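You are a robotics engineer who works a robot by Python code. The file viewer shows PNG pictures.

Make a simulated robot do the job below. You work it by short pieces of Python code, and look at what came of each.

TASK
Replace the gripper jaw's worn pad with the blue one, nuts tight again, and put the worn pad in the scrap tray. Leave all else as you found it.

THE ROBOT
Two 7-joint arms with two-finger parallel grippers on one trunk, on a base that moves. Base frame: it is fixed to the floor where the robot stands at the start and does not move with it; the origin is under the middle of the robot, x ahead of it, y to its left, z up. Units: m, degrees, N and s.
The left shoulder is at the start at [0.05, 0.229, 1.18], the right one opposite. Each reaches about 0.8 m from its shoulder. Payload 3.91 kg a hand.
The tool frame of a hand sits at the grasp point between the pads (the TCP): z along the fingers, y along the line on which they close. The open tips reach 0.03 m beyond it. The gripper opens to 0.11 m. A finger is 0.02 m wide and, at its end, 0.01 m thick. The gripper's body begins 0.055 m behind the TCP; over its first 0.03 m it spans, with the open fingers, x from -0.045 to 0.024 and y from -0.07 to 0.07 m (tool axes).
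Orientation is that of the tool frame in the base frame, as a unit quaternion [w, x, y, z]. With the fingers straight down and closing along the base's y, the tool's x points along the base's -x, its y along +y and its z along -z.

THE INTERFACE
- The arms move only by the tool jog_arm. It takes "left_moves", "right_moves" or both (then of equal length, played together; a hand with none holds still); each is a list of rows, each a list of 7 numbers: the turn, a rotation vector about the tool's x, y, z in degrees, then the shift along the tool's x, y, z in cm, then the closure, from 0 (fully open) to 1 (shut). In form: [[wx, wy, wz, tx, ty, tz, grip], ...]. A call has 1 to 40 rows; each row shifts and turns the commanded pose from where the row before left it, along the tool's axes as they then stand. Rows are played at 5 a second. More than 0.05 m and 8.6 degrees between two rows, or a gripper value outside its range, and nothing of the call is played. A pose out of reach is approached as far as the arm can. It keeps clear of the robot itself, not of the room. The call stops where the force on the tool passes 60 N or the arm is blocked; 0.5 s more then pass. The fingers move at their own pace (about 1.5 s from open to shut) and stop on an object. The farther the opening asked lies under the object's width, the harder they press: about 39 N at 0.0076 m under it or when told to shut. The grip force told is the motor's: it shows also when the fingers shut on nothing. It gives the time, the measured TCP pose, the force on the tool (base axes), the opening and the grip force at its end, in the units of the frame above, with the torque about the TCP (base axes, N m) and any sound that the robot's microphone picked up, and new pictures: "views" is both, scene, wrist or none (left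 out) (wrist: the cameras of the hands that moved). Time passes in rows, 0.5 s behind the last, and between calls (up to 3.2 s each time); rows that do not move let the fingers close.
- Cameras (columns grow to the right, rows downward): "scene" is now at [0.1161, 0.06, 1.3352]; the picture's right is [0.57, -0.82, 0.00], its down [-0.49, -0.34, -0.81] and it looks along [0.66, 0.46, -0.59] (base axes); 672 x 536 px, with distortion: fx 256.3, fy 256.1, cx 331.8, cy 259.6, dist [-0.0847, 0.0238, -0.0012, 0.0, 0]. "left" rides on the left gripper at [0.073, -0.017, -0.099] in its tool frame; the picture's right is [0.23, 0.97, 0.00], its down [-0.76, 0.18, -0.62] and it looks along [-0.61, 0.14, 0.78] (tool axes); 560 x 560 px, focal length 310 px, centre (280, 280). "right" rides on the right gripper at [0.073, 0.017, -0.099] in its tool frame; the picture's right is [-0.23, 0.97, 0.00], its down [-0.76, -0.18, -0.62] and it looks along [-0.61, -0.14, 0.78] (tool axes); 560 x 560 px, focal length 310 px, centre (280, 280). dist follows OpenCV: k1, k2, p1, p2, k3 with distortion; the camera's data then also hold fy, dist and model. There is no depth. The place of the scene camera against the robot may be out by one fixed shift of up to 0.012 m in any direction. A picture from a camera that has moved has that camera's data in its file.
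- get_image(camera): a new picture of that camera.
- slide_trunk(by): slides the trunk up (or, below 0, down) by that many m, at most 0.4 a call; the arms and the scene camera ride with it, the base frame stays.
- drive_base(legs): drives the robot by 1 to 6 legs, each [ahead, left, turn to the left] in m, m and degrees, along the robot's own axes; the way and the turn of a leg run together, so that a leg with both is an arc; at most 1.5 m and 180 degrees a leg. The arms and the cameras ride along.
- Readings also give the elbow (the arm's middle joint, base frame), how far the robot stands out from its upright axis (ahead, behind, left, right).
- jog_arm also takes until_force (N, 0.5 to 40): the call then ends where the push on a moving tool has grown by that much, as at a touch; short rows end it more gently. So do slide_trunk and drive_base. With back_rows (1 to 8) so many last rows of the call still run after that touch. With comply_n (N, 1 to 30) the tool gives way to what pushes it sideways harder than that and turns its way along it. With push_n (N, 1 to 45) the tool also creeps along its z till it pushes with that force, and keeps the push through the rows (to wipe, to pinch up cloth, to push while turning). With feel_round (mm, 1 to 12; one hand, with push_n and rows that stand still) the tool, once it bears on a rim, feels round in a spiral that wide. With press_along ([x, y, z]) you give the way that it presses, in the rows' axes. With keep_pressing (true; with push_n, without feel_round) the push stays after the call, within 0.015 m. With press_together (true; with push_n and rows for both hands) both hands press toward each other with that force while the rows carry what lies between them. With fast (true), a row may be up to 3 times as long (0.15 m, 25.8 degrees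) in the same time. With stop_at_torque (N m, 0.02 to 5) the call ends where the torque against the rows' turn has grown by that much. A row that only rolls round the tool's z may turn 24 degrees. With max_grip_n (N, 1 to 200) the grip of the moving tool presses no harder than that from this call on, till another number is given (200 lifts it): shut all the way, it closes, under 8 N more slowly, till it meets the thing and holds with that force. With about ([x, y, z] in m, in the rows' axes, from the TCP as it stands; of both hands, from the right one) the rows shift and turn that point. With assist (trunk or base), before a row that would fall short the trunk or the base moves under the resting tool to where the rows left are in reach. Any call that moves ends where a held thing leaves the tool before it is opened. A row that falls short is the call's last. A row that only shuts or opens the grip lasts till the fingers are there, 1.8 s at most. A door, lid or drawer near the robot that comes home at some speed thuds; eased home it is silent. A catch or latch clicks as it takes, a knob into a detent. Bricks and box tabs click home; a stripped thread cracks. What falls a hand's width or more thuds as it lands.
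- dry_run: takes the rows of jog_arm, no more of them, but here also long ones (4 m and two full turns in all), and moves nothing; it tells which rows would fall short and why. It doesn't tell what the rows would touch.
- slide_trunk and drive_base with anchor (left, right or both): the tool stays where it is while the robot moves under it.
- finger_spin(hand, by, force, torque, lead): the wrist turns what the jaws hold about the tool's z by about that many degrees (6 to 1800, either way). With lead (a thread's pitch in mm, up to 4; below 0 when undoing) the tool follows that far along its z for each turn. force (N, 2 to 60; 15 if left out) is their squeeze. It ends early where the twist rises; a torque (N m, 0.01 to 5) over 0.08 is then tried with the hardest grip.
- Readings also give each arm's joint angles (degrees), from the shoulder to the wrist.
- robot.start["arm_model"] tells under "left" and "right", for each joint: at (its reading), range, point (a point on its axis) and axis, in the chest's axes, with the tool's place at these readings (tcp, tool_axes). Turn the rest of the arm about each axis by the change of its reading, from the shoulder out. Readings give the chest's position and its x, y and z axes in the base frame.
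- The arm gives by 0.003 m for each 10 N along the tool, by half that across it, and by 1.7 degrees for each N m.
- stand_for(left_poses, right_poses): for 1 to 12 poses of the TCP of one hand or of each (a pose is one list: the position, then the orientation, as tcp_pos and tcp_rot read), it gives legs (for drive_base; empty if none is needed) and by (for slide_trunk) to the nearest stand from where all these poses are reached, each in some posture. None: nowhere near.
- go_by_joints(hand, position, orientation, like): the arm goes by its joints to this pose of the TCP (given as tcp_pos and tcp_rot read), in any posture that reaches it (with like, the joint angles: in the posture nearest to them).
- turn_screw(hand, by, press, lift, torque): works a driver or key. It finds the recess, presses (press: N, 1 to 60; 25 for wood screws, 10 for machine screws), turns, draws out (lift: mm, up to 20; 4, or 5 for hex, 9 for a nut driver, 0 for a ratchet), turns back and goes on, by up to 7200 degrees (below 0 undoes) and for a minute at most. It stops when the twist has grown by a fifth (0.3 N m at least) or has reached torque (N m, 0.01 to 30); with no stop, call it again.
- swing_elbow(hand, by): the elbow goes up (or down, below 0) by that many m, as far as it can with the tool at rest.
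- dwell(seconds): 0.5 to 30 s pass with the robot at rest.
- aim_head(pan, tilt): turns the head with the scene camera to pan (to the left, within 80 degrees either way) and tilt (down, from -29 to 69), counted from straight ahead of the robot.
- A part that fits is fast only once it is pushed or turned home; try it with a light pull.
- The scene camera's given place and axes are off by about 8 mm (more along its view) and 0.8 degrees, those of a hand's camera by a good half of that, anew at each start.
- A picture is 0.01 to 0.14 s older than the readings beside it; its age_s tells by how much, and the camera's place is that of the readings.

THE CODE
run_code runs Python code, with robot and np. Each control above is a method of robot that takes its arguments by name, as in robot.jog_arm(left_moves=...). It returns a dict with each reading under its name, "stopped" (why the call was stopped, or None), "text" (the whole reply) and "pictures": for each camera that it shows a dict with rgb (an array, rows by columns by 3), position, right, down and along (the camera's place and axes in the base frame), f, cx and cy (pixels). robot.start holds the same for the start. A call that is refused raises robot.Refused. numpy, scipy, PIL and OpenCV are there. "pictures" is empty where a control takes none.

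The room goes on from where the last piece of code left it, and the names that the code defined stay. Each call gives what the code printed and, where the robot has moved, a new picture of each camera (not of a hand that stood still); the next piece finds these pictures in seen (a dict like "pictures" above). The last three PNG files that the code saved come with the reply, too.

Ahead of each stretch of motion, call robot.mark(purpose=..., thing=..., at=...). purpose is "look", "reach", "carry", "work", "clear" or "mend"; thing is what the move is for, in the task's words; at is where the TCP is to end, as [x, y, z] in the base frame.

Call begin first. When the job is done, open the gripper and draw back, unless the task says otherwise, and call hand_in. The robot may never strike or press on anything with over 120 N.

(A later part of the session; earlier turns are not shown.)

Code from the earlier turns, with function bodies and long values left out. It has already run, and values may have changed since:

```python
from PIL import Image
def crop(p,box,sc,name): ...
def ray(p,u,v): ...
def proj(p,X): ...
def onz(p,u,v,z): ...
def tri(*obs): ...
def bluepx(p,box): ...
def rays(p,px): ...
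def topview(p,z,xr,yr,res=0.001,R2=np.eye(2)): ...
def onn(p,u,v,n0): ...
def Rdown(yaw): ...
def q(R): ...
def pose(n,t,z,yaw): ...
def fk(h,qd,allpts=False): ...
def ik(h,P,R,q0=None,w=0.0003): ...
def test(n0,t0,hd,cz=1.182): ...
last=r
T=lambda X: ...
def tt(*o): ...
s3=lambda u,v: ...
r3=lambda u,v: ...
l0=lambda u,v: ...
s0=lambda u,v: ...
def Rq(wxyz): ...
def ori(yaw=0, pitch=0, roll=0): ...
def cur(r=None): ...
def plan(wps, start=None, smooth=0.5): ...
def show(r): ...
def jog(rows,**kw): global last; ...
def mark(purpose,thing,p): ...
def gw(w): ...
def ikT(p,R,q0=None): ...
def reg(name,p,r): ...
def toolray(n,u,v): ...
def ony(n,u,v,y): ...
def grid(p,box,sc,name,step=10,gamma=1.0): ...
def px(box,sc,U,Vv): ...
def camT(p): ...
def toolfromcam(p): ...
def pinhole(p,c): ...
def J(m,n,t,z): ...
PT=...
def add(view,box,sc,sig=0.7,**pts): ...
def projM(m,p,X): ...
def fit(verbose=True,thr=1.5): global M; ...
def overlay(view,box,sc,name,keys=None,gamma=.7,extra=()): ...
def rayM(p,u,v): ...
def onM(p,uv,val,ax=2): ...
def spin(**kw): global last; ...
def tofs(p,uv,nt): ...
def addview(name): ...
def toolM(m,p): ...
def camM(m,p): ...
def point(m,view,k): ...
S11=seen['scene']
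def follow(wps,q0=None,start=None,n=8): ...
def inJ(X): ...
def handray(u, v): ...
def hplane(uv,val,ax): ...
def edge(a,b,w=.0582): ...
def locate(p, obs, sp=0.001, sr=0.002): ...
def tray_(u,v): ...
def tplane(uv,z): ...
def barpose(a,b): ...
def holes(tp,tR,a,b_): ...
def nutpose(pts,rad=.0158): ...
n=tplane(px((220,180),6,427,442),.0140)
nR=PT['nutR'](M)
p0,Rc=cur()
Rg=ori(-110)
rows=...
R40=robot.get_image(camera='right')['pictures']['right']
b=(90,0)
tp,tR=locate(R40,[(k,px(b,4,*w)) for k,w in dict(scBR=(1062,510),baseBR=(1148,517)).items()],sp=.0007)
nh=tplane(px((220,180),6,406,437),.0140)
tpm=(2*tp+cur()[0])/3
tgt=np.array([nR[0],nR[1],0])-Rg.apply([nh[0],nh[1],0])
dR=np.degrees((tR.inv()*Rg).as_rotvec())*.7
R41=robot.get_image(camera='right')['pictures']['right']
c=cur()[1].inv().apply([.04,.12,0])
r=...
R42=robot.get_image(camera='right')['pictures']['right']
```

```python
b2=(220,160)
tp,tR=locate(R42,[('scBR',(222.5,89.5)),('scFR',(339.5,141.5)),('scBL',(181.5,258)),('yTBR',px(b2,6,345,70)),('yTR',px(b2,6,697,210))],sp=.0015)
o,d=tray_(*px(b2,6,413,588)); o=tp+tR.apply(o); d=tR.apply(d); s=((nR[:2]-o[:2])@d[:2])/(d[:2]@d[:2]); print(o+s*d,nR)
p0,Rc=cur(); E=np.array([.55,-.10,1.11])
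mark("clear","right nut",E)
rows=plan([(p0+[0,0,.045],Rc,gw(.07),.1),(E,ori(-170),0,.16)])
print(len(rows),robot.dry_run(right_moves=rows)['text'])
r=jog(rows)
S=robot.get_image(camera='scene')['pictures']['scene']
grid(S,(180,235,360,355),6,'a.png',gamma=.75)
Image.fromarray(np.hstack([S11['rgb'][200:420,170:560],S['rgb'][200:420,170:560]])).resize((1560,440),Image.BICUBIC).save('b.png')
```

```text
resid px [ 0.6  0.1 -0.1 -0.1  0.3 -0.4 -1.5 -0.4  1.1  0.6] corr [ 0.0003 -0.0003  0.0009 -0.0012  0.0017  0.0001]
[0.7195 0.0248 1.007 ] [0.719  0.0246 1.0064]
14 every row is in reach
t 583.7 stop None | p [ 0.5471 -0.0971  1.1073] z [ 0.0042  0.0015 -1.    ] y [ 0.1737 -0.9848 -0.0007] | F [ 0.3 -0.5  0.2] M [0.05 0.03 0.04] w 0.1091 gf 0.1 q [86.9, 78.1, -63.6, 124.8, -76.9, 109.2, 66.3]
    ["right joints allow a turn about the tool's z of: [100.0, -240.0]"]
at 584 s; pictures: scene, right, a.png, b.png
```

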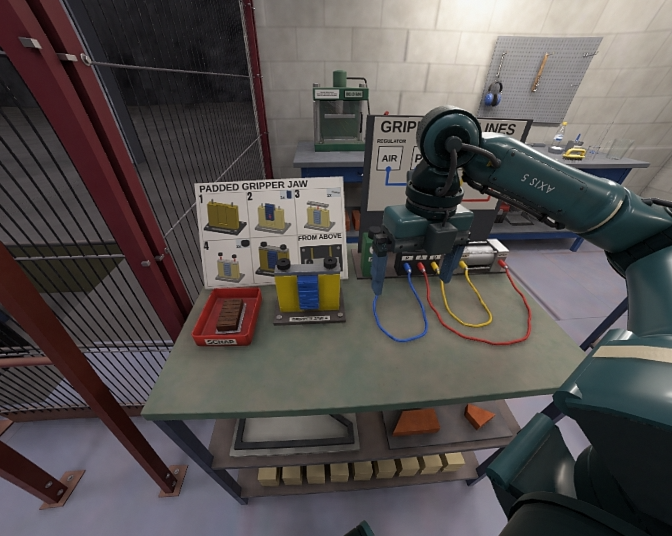

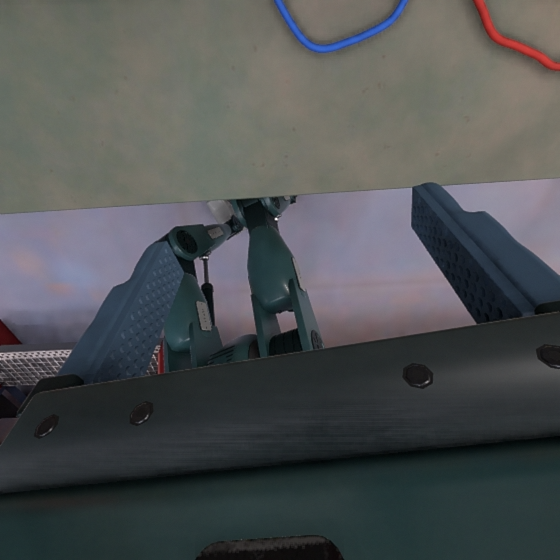

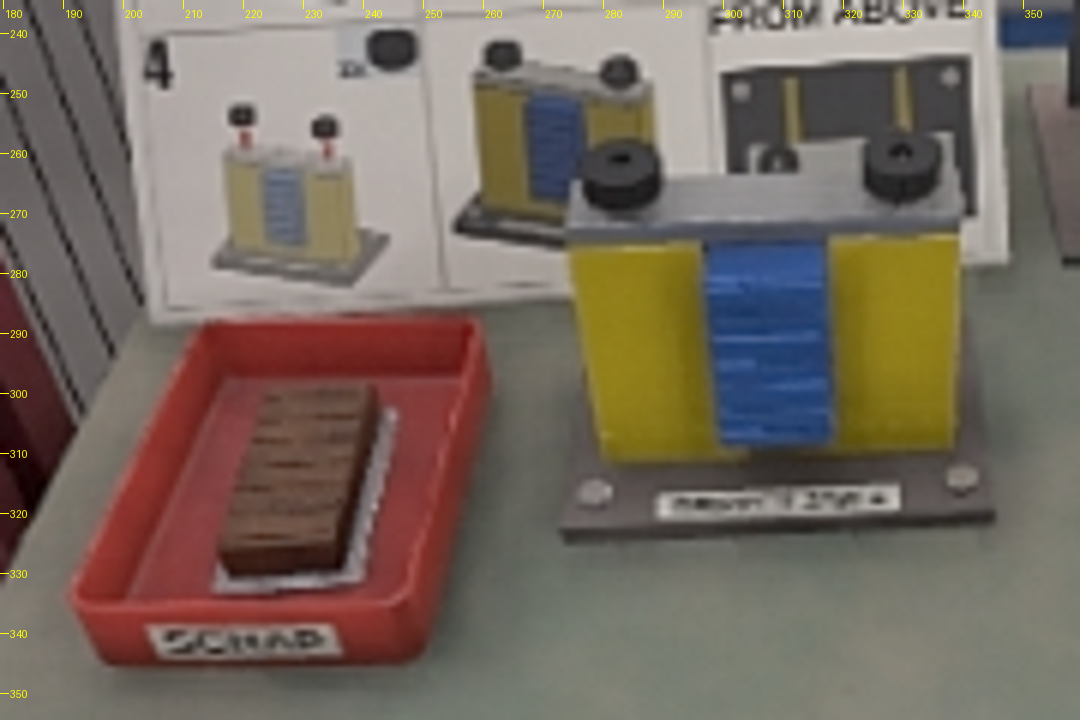

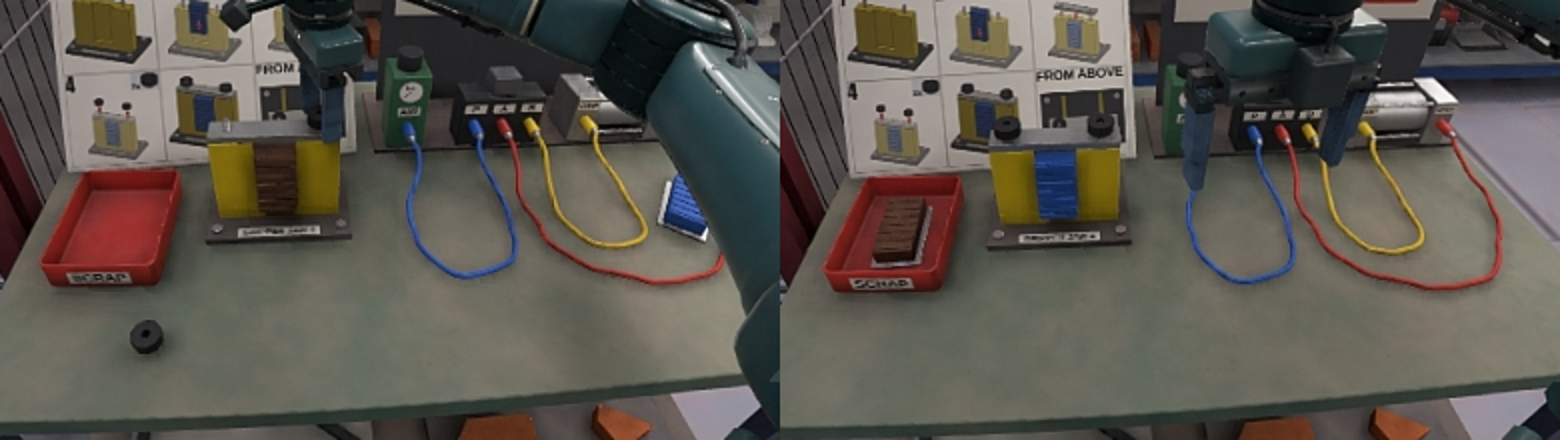

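Request:
hand_in()

```text
Handed in.
```

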